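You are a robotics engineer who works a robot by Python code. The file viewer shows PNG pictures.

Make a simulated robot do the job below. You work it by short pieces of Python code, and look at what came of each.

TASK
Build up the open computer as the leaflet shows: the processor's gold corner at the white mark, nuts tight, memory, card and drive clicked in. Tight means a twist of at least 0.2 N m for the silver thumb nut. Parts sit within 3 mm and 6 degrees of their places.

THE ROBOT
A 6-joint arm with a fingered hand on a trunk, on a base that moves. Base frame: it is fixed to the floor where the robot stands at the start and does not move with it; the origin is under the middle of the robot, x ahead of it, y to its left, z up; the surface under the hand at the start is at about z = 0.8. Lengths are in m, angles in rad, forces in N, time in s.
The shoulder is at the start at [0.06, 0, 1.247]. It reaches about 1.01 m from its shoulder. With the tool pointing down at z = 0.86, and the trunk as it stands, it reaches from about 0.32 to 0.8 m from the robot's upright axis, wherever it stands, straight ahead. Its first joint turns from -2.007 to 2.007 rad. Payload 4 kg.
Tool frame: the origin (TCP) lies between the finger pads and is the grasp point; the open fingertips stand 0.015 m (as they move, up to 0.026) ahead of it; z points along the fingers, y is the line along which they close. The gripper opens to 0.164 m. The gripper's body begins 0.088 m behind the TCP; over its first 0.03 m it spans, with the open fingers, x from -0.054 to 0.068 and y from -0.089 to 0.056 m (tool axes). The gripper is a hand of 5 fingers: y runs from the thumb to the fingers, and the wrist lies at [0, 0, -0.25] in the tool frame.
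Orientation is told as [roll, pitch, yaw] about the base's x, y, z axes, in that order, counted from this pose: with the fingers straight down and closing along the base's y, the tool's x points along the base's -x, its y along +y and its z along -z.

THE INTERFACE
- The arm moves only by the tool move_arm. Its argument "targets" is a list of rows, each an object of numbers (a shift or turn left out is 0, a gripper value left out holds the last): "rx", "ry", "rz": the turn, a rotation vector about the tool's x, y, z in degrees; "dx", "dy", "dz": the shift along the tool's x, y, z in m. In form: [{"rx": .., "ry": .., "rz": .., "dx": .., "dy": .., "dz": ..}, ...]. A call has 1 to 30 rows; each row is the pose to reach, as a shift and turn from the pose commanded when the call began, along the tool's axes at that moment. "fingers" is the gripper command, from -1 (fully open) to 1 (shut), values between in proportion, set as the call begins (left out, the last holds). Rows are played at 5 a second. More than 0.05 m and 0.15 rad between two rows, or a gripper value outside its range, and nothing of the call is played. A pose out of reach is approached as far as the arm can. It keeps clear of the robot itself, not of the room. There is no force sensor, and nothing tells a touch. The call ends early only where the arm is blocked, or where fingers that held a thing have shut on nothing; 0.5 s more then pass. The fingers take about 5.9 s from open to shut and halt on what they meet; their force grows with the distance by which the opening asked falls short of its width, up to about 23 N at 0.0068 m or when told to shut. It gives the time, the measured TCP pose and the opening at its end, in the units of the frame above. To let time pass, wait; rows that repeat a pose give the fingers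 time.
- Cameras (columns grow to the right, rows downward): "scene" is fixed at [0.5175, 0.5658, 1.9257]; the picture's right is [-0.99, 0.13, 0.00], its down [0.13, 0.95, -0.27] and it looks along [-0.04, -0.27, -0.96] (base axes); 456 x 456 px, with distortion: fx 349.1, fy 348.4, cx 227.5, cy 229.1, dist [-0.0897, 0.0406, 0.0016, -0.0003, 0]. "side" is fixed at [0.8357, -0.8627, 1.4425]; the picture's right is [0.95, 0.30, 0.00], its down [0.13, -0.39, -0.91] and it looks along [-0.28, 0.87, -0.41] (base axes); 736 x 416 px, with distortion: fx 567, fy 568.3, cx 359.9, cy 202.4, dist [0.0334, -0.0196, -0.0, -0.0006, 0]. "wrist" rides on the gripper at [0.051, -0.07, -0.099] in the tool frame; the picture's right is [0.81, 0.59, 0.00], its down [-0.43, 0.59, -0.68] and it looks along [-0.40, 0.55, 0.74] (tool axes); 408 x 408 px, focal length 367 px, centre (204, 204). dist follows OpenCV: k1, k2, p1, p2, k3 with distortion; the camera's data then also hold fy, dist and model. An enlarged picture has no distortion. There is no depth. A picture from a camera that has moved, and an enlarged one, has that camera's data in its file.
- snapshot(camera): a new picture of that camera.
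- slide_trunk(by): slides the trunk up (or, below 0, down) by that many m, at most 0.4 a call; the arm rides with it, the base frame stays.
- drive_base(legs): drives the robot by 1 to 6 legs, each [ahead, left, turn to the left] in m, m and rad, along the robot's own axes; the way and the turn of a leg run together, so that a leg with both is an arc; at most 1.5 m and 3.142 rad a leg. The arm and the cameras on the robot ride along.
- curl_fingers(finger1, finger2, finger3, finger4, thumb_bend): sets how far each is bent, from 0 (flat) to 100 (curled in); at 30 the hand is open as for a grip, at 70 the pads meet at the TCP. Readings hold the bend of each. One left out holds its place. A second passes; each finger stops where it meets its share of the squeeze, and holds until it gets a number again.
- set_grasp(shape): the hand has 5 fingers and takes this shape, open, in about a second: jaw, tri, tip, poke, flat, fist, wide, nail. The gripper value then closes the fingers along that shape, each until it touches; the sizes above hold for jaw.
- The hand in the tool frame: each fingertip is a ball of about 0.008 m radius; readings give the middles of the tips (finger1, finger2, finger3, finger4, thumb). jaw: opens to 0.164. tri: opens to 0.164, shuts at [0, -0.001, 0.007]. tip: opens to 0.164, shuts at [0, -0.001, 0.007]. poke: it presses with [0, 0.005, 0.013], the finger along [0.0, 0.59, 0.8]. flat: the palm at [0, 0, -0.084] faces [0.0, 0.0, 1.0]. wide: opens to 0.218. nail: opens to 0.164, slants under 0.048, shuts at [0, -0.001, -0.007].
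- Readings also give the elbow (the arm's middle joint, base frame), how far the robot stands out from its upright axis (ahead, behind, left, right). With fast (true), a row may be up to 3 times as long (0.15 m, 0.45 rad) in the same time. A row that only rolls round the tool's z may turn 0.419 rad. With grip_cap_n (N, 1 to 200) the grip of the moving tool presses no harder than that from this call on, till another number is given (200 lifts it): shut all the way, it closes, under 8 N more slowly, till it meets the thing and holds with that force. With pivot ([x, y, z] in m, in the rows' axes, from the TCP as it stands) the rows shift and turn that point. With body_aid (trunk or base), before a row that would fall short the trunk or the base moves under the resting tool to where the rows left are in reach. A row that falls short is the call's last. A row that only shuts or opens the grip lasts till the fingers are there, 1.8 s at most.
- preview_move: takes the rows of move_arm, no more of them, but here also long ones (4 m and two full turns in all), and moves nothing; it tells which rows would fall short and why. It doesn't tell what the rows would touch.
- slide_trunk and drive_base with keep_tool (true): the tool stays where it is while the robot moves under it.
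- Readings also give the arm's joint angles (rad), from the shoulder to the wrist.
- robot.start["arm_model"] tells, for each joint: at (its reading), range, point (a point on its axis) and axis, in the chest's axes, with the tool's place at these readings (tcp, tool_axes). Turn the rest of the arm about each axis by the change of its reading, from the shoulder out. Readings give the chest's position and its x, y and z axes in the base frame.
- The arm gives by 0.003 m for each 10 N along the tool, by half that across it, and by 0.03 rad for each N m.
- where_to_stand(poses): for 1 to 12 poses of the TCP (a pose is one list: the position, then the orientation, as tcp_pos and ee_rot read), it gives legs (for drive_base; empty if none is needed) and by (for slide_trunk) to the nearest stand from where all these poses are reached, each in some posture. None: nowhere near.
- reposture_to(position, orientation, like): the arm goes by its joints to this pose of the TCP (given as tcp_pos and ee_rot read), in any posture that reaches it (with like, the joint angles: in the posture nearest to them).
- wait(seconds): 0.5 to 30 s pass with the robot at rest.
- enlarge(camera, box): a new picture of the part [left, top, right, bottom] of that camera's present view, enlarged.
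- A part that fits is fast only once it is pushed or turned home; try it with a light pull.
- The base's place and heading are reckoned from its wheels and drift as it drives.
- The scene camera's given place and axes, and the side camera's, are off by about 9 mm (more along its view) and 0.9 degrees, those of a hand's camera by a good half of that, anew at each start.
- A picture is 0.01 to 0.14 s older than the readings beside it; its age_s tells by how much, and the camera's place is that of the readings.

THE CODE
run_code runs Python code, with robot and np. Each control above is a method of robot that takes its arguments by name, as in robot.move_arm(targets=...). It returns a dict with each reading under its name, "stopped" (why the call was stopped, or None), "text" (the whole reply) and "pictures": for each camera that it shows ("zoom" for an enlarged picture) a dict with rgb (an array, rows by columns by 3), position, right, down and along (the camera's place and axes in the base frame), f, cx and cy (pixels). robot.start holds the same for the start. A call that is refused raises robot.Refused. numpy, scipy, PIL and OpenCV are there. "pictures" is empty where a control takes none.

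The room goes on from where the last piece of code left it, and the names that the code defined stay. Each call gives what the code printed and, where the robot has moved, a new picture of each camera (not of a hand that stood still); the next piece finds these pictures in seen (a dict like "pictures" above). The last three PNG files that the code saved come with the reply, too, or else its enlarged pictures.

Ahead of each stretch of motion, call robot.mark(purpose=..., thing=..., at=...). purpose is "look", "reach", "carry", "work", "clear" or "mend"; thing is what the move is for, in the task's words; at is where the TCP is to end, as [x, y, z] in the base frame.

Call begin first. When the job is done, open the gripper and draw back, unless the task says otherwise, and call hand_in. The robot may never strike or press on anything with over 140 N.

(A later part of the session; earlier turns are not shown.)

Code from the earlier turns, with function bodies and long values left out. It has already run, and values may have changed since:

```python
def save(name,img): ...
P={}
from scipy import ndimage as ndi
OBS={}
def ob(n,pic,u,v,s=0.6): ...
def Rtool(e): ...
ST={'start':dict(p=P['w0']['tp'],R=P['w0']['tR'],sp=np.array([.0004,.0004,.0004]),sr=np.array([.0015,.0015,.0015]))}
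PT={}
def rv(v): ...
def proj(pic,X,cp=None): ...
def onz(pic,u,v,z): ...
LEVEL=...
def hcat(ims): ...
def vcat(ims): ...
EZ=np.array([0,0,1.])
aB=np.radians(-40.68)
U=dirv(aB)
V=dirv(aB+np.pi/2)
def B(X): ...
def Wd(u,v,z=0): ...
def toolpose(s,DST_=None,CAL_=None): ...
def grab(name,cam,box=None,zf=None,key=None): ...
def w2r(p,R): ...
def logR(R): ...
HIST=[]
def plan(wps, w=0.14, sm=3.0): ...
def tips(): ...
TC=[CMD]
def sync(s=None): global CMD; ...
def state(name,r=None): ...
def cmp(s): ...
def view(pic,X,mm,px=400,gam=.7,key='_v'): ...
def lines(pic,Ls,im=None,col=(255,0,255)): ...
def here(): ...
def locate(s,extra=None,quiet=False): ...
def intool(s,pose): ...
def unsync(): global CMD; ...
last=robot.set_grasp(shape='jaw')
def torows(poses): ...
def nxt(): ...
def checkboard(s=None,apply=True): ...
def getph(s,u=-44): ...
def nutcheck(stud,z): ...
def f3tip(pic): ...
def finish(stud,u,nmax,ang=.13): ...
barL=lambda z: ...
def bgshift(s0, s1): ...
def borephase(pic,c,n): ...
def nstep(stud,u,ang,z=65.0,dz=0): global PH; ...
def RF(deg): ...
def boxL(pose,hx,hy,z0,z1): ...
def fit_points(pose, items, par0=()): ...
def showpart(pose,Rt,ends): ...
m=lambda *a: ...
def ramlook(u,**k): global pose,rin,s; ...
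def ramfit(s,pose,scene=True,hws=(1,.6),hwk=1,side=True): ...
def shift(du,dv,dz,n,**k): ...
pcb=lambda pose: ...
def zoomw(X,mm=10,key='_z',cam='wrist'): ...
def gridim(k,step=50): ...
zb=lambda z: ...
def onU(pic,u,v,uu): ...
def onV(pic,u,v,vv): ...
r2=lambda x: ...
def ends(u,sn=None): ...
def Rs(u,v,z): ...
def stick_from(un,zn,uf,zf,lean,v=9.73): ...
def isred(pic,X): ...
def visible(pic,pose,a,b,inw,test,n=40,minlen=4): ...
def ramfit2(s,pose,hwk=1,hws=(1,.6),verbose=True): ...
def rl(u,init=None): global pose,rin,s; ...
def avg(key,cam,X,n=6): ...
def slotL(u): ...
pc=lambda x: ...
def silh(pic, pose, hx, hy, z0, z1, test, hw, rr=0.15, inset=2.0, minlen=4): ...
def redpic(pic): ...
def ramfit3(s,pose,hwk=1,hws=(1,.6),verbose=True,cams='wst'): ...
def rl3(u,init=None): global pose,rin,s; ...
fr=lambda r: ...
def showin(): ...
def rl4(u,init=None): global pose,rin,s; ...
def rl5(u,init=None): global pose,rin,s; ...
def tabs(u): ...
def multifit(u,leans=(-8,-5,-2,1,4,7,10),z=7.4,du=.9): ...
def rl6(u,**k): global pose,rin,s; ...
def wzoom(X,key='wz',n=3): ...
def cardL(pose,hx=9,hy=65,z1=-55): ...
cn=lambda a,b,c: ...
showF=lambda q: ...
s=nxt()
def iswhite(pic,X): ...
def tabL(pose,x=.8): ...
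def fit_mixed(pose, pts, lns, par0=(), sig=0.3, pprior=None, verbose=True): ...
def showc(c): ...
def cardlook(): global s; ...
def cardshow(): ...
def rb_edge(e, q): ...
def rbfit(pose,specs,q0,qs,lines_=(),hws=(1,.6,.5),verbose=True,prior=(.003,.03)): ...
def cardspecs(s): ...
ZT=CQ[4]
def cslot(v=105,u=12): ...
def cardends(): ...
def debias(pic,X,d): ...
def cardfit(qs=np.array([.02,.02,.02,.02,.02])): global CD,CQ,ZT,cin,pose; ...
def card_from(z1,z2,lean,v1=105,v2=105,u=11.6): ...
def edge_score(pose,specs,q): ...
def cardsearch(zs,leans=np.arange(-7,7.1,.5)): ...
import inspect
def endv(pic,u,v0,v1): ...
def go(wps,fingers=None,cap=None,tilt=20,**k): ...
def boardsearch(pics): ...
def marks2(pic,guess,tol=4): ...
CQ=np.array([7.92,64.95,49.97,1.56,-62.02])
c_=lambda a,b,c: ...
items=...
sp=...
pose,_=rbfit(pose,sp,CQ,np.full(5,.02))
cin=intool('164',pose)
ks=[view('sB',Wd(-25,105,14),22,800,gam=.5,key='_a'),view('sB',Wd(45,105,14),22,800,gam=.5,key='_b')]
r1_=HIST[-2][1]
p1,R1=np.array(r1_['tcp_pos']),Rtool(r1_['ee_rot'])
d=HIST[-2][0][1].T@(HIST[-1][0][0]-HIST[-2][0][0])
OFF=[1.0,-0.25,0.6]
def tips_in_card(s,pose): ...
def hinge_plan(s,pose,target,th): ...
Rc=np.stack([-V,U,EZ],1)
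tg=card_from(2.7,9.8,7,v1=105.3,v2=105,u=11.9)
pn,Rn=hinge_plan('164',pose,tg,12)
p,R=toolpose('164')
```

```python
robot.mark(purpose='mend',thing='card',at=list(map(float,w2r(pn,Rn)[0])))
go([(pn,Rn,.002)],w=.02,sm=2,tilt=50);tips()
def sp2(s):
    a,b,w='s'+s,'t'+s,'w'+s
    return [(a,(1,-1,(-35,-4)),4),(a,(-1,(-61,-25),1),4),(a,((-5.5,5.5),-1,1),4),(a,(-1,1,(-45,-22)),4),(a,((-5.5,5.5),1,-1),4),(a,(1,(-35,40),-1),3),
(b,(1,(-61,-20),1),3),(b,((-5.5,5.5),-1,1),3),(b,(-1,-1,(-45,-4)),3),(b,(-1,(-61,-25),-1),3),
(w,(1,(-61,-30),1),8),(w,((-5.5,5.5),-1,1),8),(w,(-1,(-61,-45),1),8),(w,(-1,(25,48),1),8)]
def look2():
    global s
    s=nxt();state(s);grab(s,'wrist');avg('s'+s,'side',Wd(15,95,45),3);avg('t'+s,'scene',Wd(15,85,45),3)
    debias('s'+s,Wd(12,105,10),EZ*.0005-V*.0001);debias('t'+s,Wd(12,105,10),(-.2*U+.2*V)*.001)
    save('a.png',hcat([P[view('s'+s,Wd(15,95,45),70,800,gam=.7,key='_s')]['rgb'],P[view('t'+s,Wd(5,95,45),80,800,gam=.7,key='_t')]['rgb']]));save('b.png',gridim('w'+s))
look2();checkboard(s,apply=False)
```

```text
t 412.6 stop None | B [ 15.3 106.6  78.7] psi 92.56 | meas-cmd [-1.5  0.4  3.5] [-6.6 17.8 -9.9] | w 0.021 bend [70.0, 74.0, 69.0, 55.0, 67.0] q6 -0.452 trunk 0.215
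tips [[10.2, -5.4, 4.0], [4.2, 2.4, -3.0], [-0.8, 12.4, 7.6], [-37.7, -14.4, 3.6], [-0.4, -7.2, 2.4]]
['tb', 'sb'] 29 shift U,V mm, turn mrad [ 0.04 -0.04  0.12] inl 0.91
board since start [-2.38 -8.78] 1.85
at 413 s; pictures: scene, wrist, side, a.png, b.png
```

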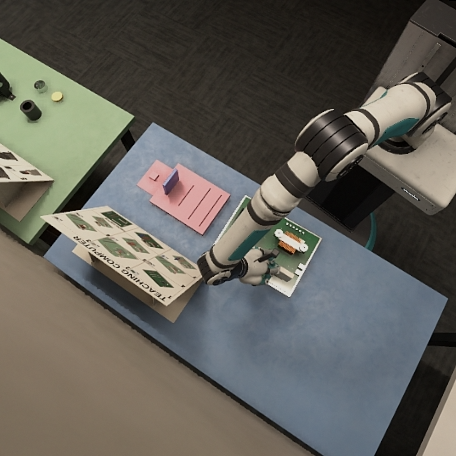

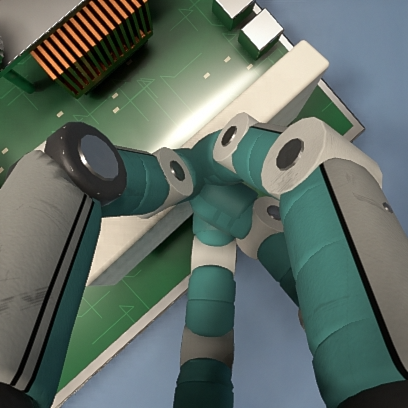

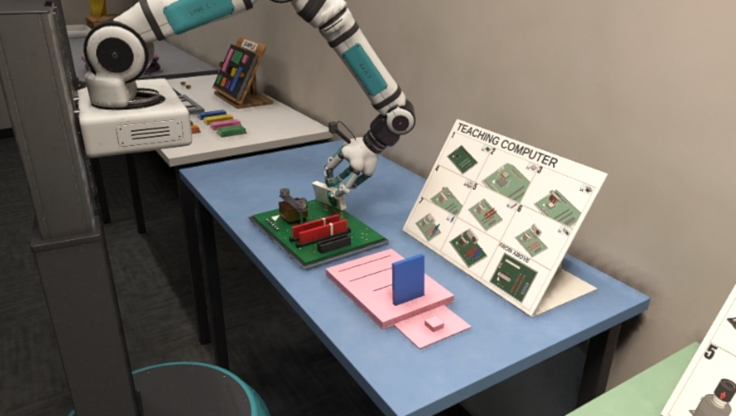

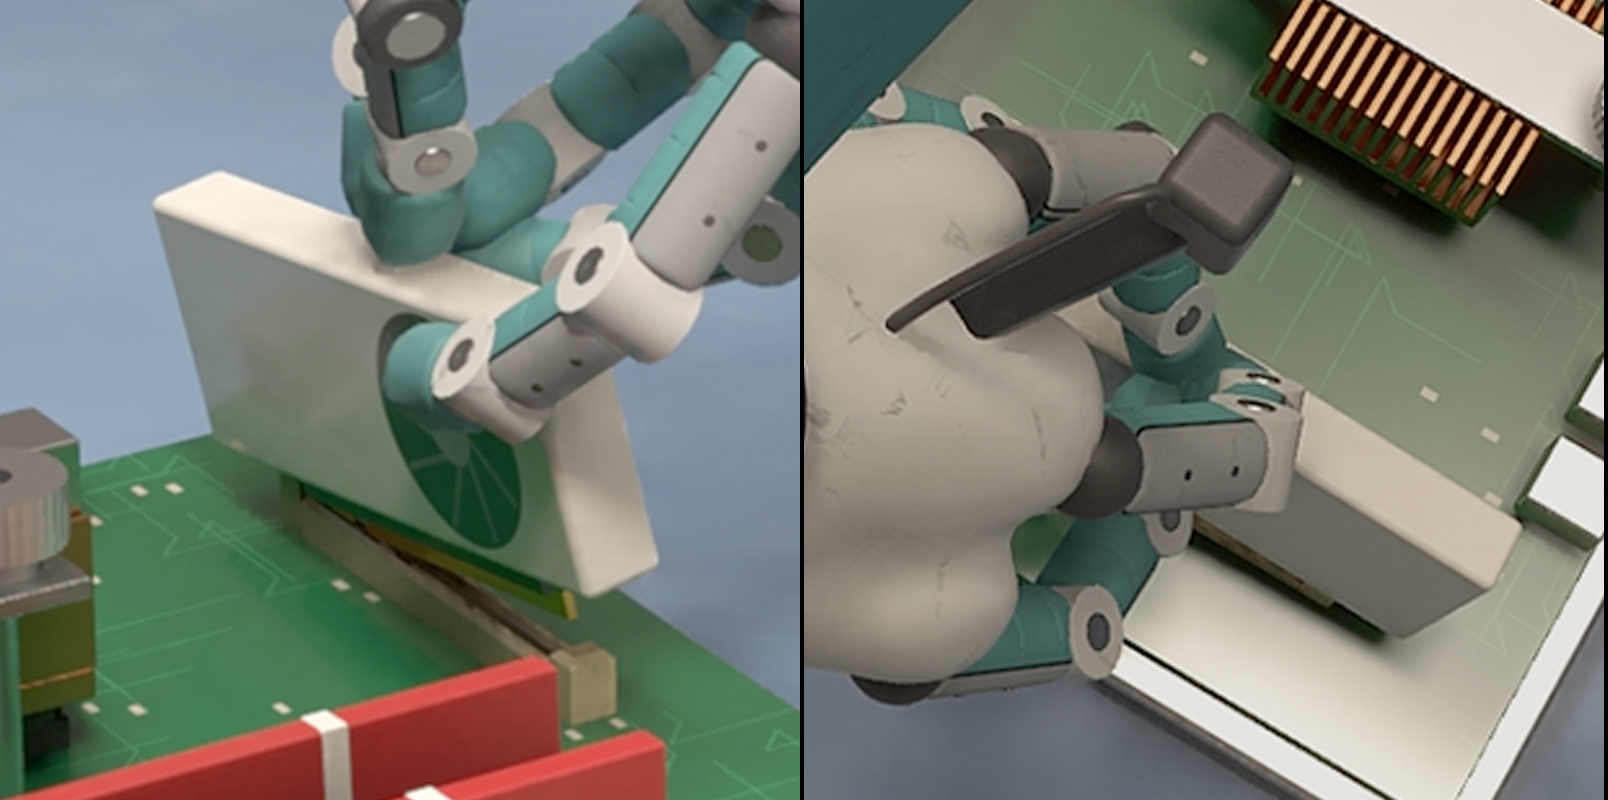

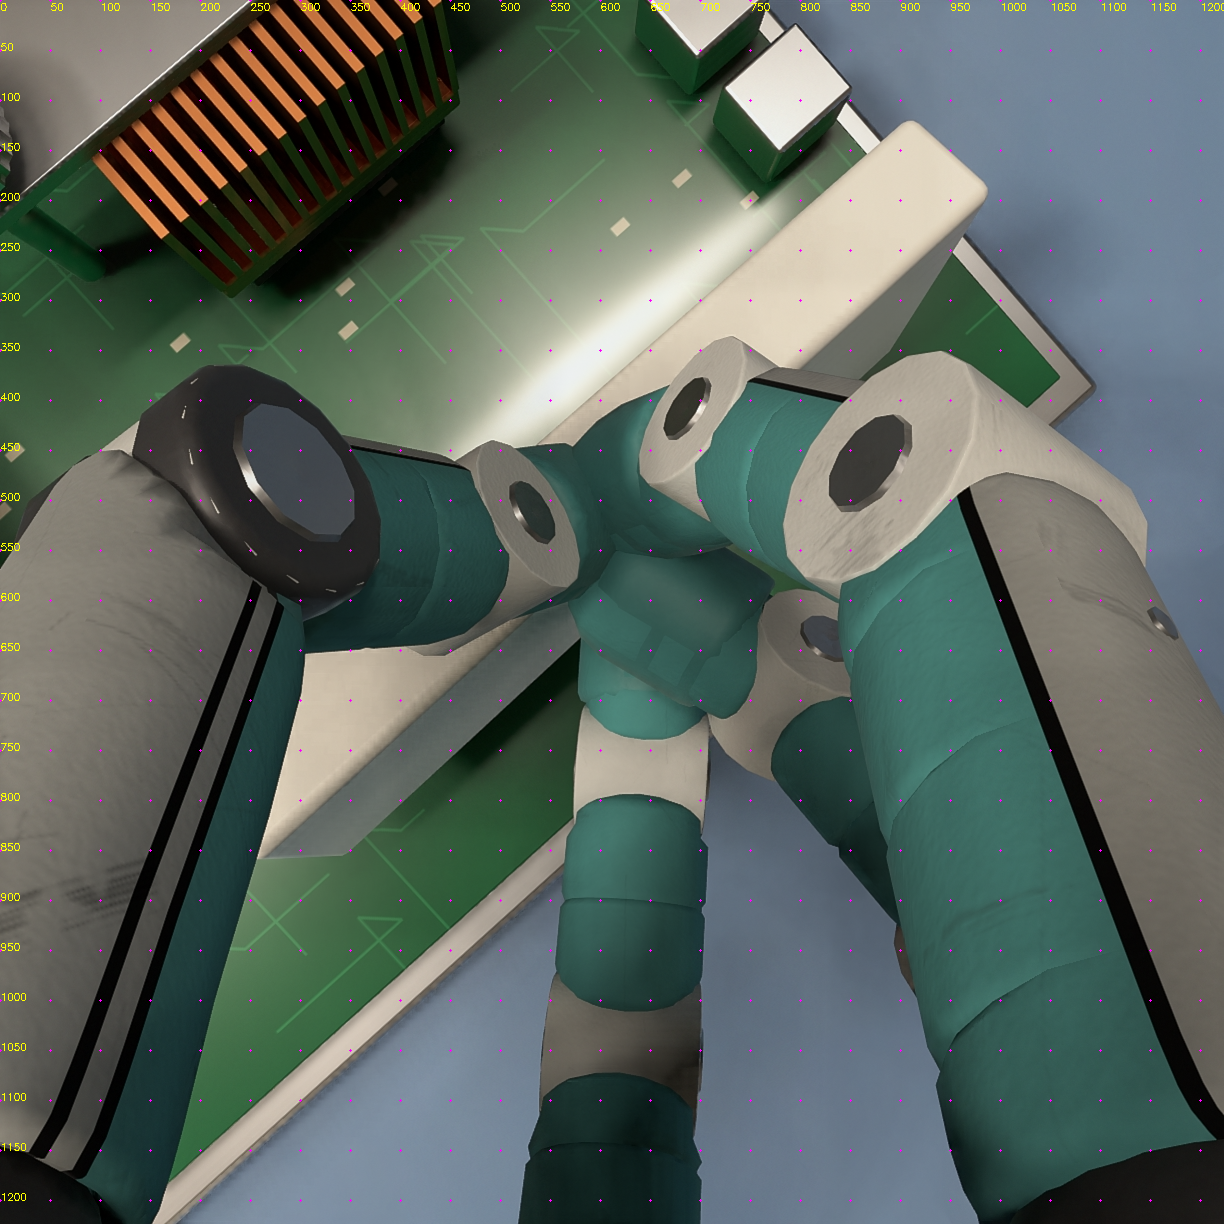

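```python
marks2('w'+s,[(682,178),(620,227),(345,287),(348,330),(180,342)]);locate(s);sync(s)
items=[('_s',c_(1,-1,0),154,205),('_s',c_(-1,-1,0),222,170),('_s',c_(1,1,1),590,597),('_s',c_(-1,1,1),658,567),('_t',c_(1,-1,0),1521-804,527),('_t',c_(-1,-1,0),1492-804,588),('_t',c_(-1,-1,1),1404-804,637),('w'+s,c_(1,-1,0),911,120),('w'+s,c_(-1,-1,0),988,189),('w'+s,c_(-1,1,1),348,855)]
pose=fit_points(pose,items)
pose,_=rbfit(pose,sp2(s),CQ,np.full(5,.02));showpart(pose,Rc,[(0,-43,ZT),(0,43,ZT)]);cin=intool(s,pose);showc(cin);T=tips_in_card(s,pose)
print(last['text'])
ks=[view('s'+s,Wd(-20,105,14),22,800,gam=.5,key='_a'),view('s'+s,Wd(45,105,14),22,800,gam=.5,key='_b')]
save('c.png',vcat([hcat([P[k]['rgb'] for k in ks]),hcat([lines(k,tabL(pose),im=lines(k,cslot()),col=(0,255,255)) for k in ks])]))
print(robot.start['arm_model'],aB)
```

```text
m43 [-0.   0.5 -0. ]
m42 [-0.1  0.5 -0. ]
m30 [-0.2  0.4 -0. ]
m31 [-0.2  0.3 -0. ]
m23 [-0.2  0.3 -0. ]
n 5 rms 0.3 sd [0.27 0.3  0.29 2.99 3.02 1.22]
165 true B [ 15.5  106.24  78.98] psi 92.72 tilt [-467.3 -469.5] | true-TC [-0.36 -0.2   4.38] [-6.2 19.1 -8. ]
res mm [0.99 0.68 0.3  0.43 0.24 0.46 0.15 0.1  0.39 0.43] par []
res [('s165', -0.2), ('s165', -0.1), ('s165', -0.24), ('s165', 0.24), ('s165', -0.19), ('s165', 0.07), ('t165', -0.01), ('t165', -0.52), ('t165', 0.05), ('t165', -0.12), ('w165', 0.02), ('w165', 0.21), ('w165', -0.03), ('w165', -0.04)] dims [  7.87  64.95  49.97   1.56 -62.02]
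top B [ 3.04 95.19 69.58] rot U,V,Z deg [ 9.62 -8.44  1.26] ends [[-30.54, 105.21, 2.74], [54.51, 106.02, 15.46]]
in hand [ 4.75 -4.15 18.05] [-40.49 -36.16  -6.61]
tips in card [[-8.7, 3.8, 11.7], [-16.8, 11.9, 7.8], [-16.9, 8.7, -7.2], [12.5, 43.8, -6.3], [-5.0, 13.5, 8.5]]
clock: 412.6
tcp_pos: [0.3544, 0.3896, 0.8934]
ee_rot: [-0.6, 0.432, -0.901]
grip_width: 0.021
shape: jaw
bend: [70.0, 74.0, 69.0, 55.0, 67.0]
fingertips: [[0.0102, -0.0054, 0.004], [0.0042, 0.0024, -0.003], [-0.0008, 0.0124, 0.0076], [-0.0377, -0.0144, 0.0036], [-0.0004, -0.0072, 0.0024]]
joint angles: [0.232, 1.051, 0.0, 1.473, 0.271, 1.311, -0.452]
elbow: [0.2879, 0.2766, 1.386]
joints allow a turn about the tool's z of: [3.316, -2.443]
trunk travel left (down, up): [-0.775, 0.215]
robot x, y, heading: [-0.0381, 0.0704, 0.755]
stands out: [0.703, 0.348, 0.308, 0.308]
chest position: [-0.0391, 0.0745, 1.2462]
chest axes: [[0.73, 0.6835, -0.0012], [-0.6835, 0.73, -0.0009], [0.0003, 0.0015, 1.0]]
{'at': [-0.49934, 0.34348, 0.0, 2.03052, 0.0007, 0.76725, -1.07198], 'range': [[-1.95477, 1.95477], [-0.31416, 2.70526], [0.0, 0.0], [0.03491, 2.56563], [-2.86234, 2.86234], [-1.41372, 1.41372], [-3.00197, 3.00197]], 'point': [[0.0587, -0.0019, -0.0996], [0.0586, -0.0021, 0.0004], [0.0898, 0.0148, 0.1001], [0.1948, 0.0719, 0.3197], [0.2983, 0.1284, 0.2539], [0.4661, 0.2201, 0.0564], [0.4662, 0.2203, -0.0136]], 'axis': [[0.0011, 0.0017, -1.0], [-0.4789, 0.8779, 0.0009], [0.0, 0.0, 0.0], [-0.4789, 0.8779, 0.0009], [0.6104, 0.3337, -0.7184], [-0.4784, 0.8781, 0.0014], [0.0011, 0.0022, -1.0]], 'slides': [False, False, False, False, False, False, False], 'tcp': [0.4664, 0.2207, -0.1936], 'tool_axes': [[-1.0, 0.0, -0.0011], [0.0, 1.0, 0.0022], [0.0011, 0.0022, -1.0]]} -0.6787139126319311
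at 413 s; pictures: c.png
```

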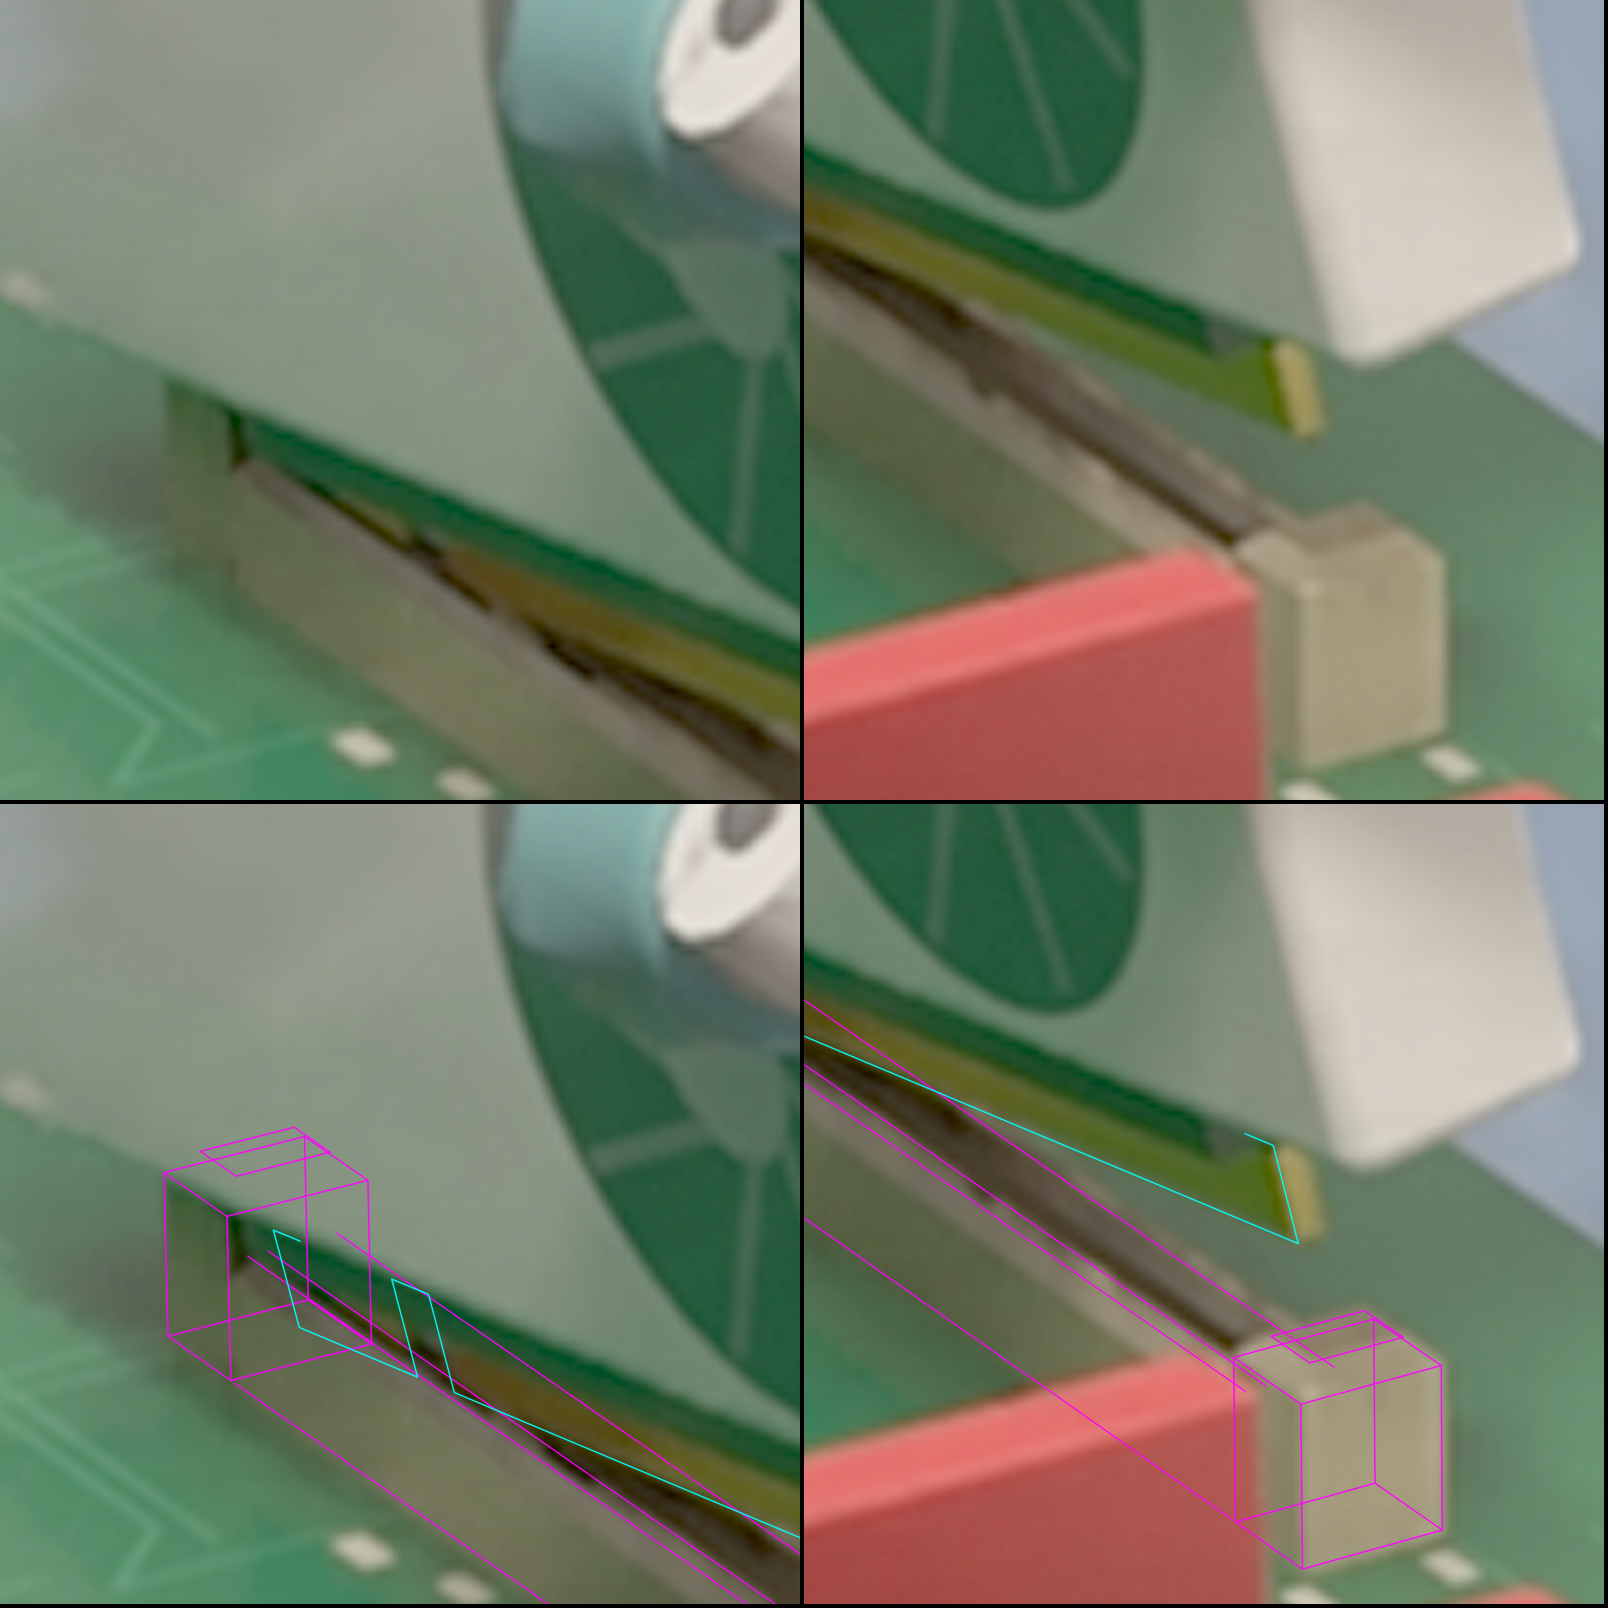

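```python
from scipy.optimize import brentq
def cen_plan(s,pose,target,ru,rv_):
    p,R=toolpose(s);t=ST[s]['tips'];c=t[[2,3,4]].mean(0);cc=pose[1].T@(p+R@c-pose[0]);g0=pose[1][:,0]@R@(t[3]-t[2])
    Rn_=lambda z:rv((U*ru+V*rv_+EZ*z)*np.pi/180)@R
    z=brentq(lambda z:target[1][:,0]@Rn_(z)@(t[3]-t[2])-g0,-10,10);Rn=Rn_(z);pn=target[0]+target[1]@cc-Rn@c
    print('hand',np.round(B(pn),1),'shift',np.round(B(pn)-B(p),1),'yaw',round(z,2));return pn,Rn
def csearch(z2s,v2s,leans,z1=2.6):
    c=[(edge_score(card_from(z1,z,l,v1=105.1,v2=v,u=11.8),sp2(s),CQ),z,v,l) for z in z2s for v in v2s for l in leans];b=max(c);print('best',np.round(b,2));return card_from(z1,b[1],b[3],v1=105.1,v2=b[2],u=11.8)
def automarks(names=('m43','m42','m30','m31','m23')):
    pic='w'+s;im=P[pic]['rgb'].astype(float)[...,0];gs=[]
    for n in names:
        u,v=np.round(proj(pic,PT[n])).astype(int)
        if min(u,v)<40: continue
        t=ndi.gaussian_filter(im[v-38:v+39,u-38:u+39],3)-ndi.gaussian_filter(im[v-38:v+39,u-38:u+39],9);t=t[20:-20,20:-20];j,i=np.unravel_index(t.argmax(),t.shape);gs.append((u-18+i,v-18+j))
    marks2(pic,gs,3);locate(s);sync(s)
def fit2(init):
    global pose,cin
    pose,_=rbfit(init,sp2(s),CQ,np.full(5,.02));showpart(pose,Rc,[(0,-43,ZT),(0,43,ZT)]);cin=intool(s,pose);showc(cin);tips_in_card(s,pose)
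    ks=[view('s'+s,Wd(-20,105,14),22,700,gam=.5,key='_a'),view('s'+s,Wd(45,105,14),22,700,gam=.5,key='_b')]
    save('b.png',vcat([hcat([P[k]['rgb'] for k in ks]),hcat([lines(k,tabL(pose),im=lines(k,cslot()),col=(0,255,255)) for k in ks])]))
tg=card_from(2.6,9.3,6,v1=105.2,v2=105,u=11.9);pn,Rn=cen_plan(s,pose,tg,-1.5,2.5)
pv=robot.preview_move(targets=torows(plan([(pn,Rn,.0015)],w=.015,sm=2)))['text'];assert 'every row is in reach' in pv,pv
robot.mark(purpose='mend',thing='card',at=list(map(float,w2r(pn,Rn)[0])))
go([(pn,Rn,.0015)],w=.015,sm=2,tilt=50);tips();print(last['joint angles'])
look2();automarks();fit2(csearch(np.arange(7,16,1),np.arange(102,108.1,1),np.arange(3,12,1)))
```

```text
hand [ 20.2 109.7  75.3] shift [ 4.7  3.5 -3.7] yaw -1.01
t 414.0 stop None | B [ 19.1 108.   77.7] psi 93.03 | meas-cmd [-1.  -1.7  2.4] [-3.8 -7.5  0. ] | w 0.0212 bend [70.0, 75.0, 69.0, 55.0, 67.0] q6 -0.454 trunk 0.215
tips [[10.2, -5.4, 4.0], [2.8, 1.5, -2.0], [-0.3, 11.6, 7.0], [-37.7, -14.4, 3.6], [-0.2, -7.2, 1.4]]
[0.248, 1.094, 0.0, 1.414, 0.286, 1.372, -0.454]
m43 [-0.  -1.6 -0. ]
m42 [ 0.  -1.6 -0. ]
m30 [ 0.1 -1.5 -0. ]
m31 [ 0.1 -1.5 -0. ]
m23 [ 0.2 -1.6 -0. ]
n 5 rms 0.25 sd [0.25 0.28 0.29 2.76 2.88 1.26]
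166 true B [ 19.1  109.36  77.32] psi 92.95 tilt [-503.  -481.8] | true-TC [-1.46 -0.6   6.31] [-9.3 11.8 -9.3]
best [  8.7  13.  107.    8. ]
res [('s166', -0.1), ('s166', -0.16), ('s166', -0.1), ('s166', 0.14), ('s166', -0.02), ('s166', -0.03), ('t166', 0.2), ('t166', -0.45), ('t166', 0.04), ('t166', -0.12), ('w166', -0.05), ('w166', 0.08), ('w166', -0.01), ('w166', -0.02)] dims [  7.89  64.95  49.97   1.56 -62.02]
top B [ 5.49 97.29 69.27] rot U,V,Z deg [ 7.65 -6.34  1.45] ends [[-30.51, 104.85, 3.38], [54.94, 106.39, 12.99]]
in hand [ 5.29 -5.28 18.44] [-39.92 -36.47  -7.86]
tips in card [[-9.5, 4.6, 11.0], [-15.7, 13.4, 6.5], [-17.5, 9.7, -6.8], [12.6, 44.1, -7.0], [-6.2, 14.6, 8.5]]
at 414 s; pictures: scene, wrist, side, a.png, b.png
```

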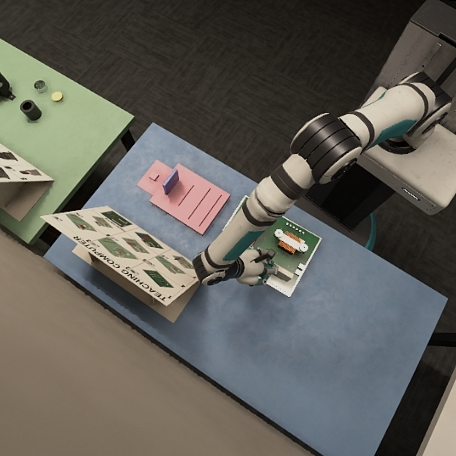

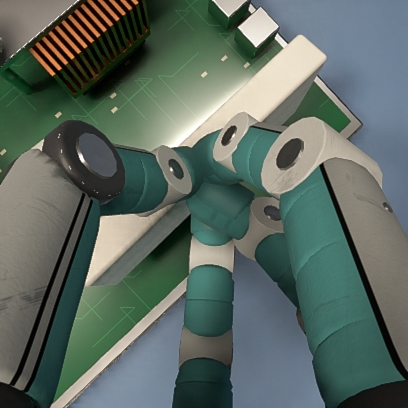

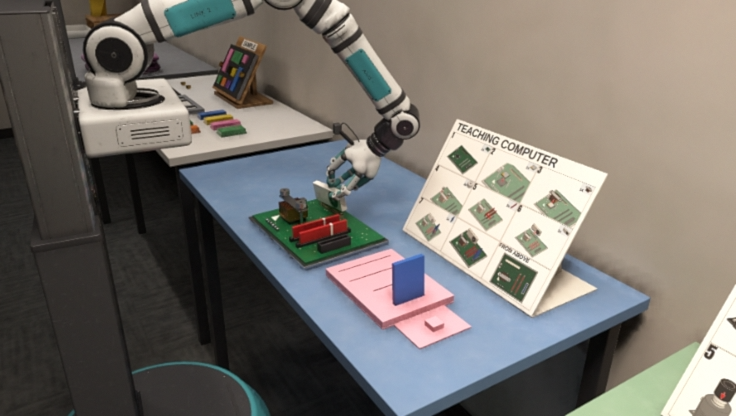

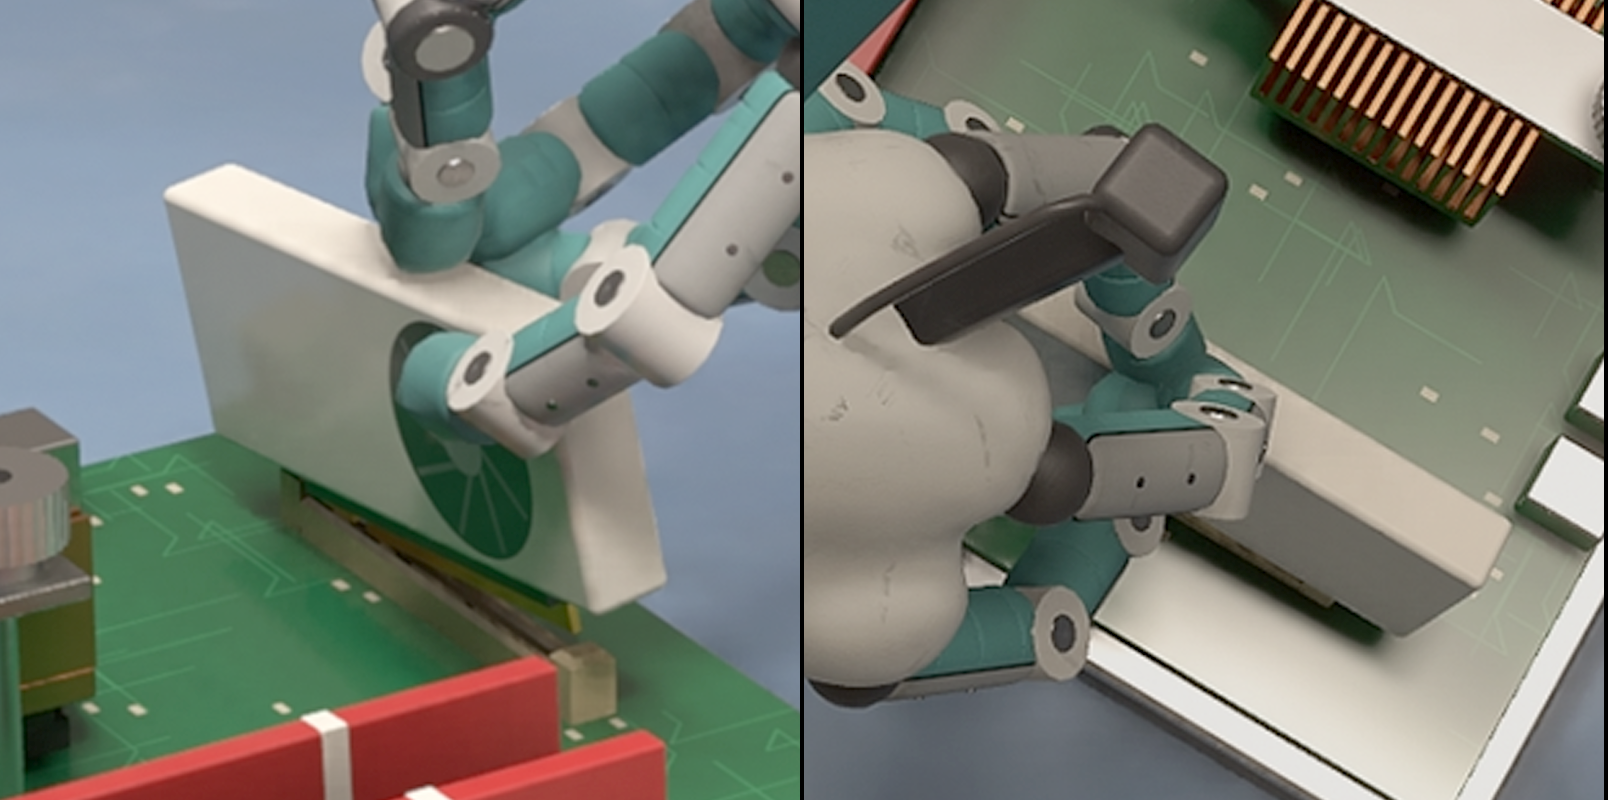

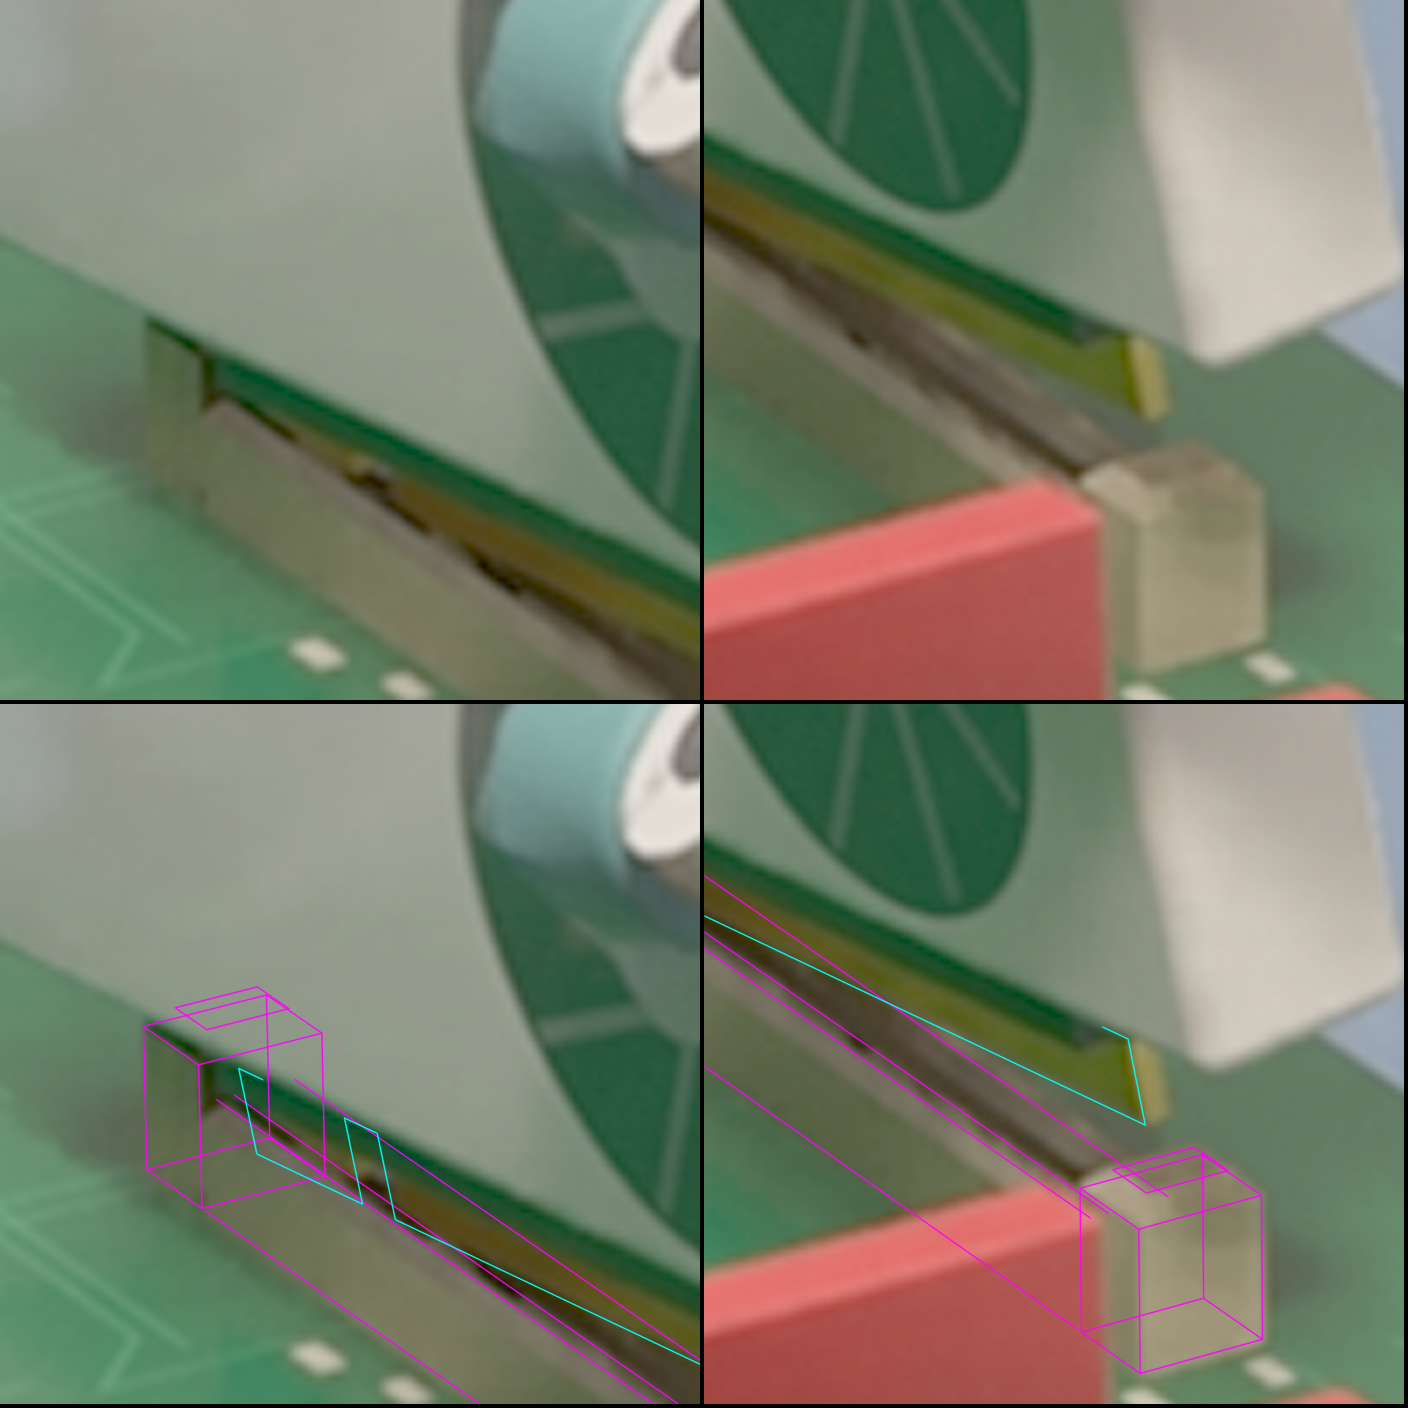

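```python
p,R=here();piv=pose[0]+pose[1]@m(0,-43,ZT);dR=rv((V*.5-EZ*1.0)*np.pi/180)
pn=piv+dR@(p-piv)+(-U*2.2+EZ*4.2)*.001;Rn=dR@R
robot.mark(purpose='mend',thing='card',at=list(map(float,w2r(pn,Rn)[0])))
go([(pn,Rn,.0015)],w=.015,sm=2,tilt=50);tips();print(last['joint angles'])
look2();automarks();fit2(csearch(np.arange(9,17,1),np.arange(102,108.1,1),np.arange(4,12,1),z1=3.4))
```

```text
t 415.1 stop None | B [ 20.2 108.   77.9] psi 92.51 | meas-cmd [ 2.6 -0.5 -3.2] [-0.1 -0.7  4.7] | w 0.0211 bend [70.0, 75.0, 69.0, 55.0, 67.0] q6 -0.454 trunk 0.215
tips [[10.2, -5.4, 4.0], [2.8, 1.5, -2.0], [-0.3, 11.6, 7.0], [-36.3, -14.3, 3.2], [-0.2, -7.2, 1.4]]
[0.253, 1.091, 0.0, 1.419, 0.297, 1.37, -0.454]
m43 [ 0.1 -1.7 -0. ]
m42 [ 0.2 -1.6 -0. ]
m30 [ 0.3 -1.7 -0. ]
m31 [ 0.3 -1.7 -0. ]
m23 [ 0.4 -1.7 -0. ]
n 5 rms 0.23 sd [0.25 0.28 0.29 2.74 2.88 1.24]
167 true B [ 19.95 109.38  77.36] psi 92.48 tilt [-515.3 -474.7] | true-TC [0.9  0.37 2.61] [-8.8 11.2 -5.3]
best [  9.77  12.   107.     8.  ]
res [('s167', -0.16), ('s167', -0.13), ('s167', -0.18), ('s167', 0.2), ('s167', -0.07), ('s167', -0.03), ('t167', 0.09), ('t167', -0.52), ('t167', 0.04), ('t167', -0.12), ('w167', -0.03), ('w167', 0.12), ('w167', -0.02), ('w167', 0.0)] dims [  7.89  64.95  49.97   1.56 -62.02]
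top B [ 5.78 97.35 69.25] rot U,V,Z deg [ 7.67 -5.98  1.49] ends [[-30.64, 104.89, 3.59], [54.87, 106.51, 12.67]]
in hand [ 5.46 -5.3  18.8 ] [-39.73 -36.76  -8.66]
tips in card [[-9.6, 5.1, 11.1], [-15.7, 14.0, 6.5], [-17.5, 10.3, -6.7], [12.4, 43.4, -6.0], [-6.2, 15.1, 8.6]]
at 415 s; pictures: scene, wrist, side, a.png, b.png
```

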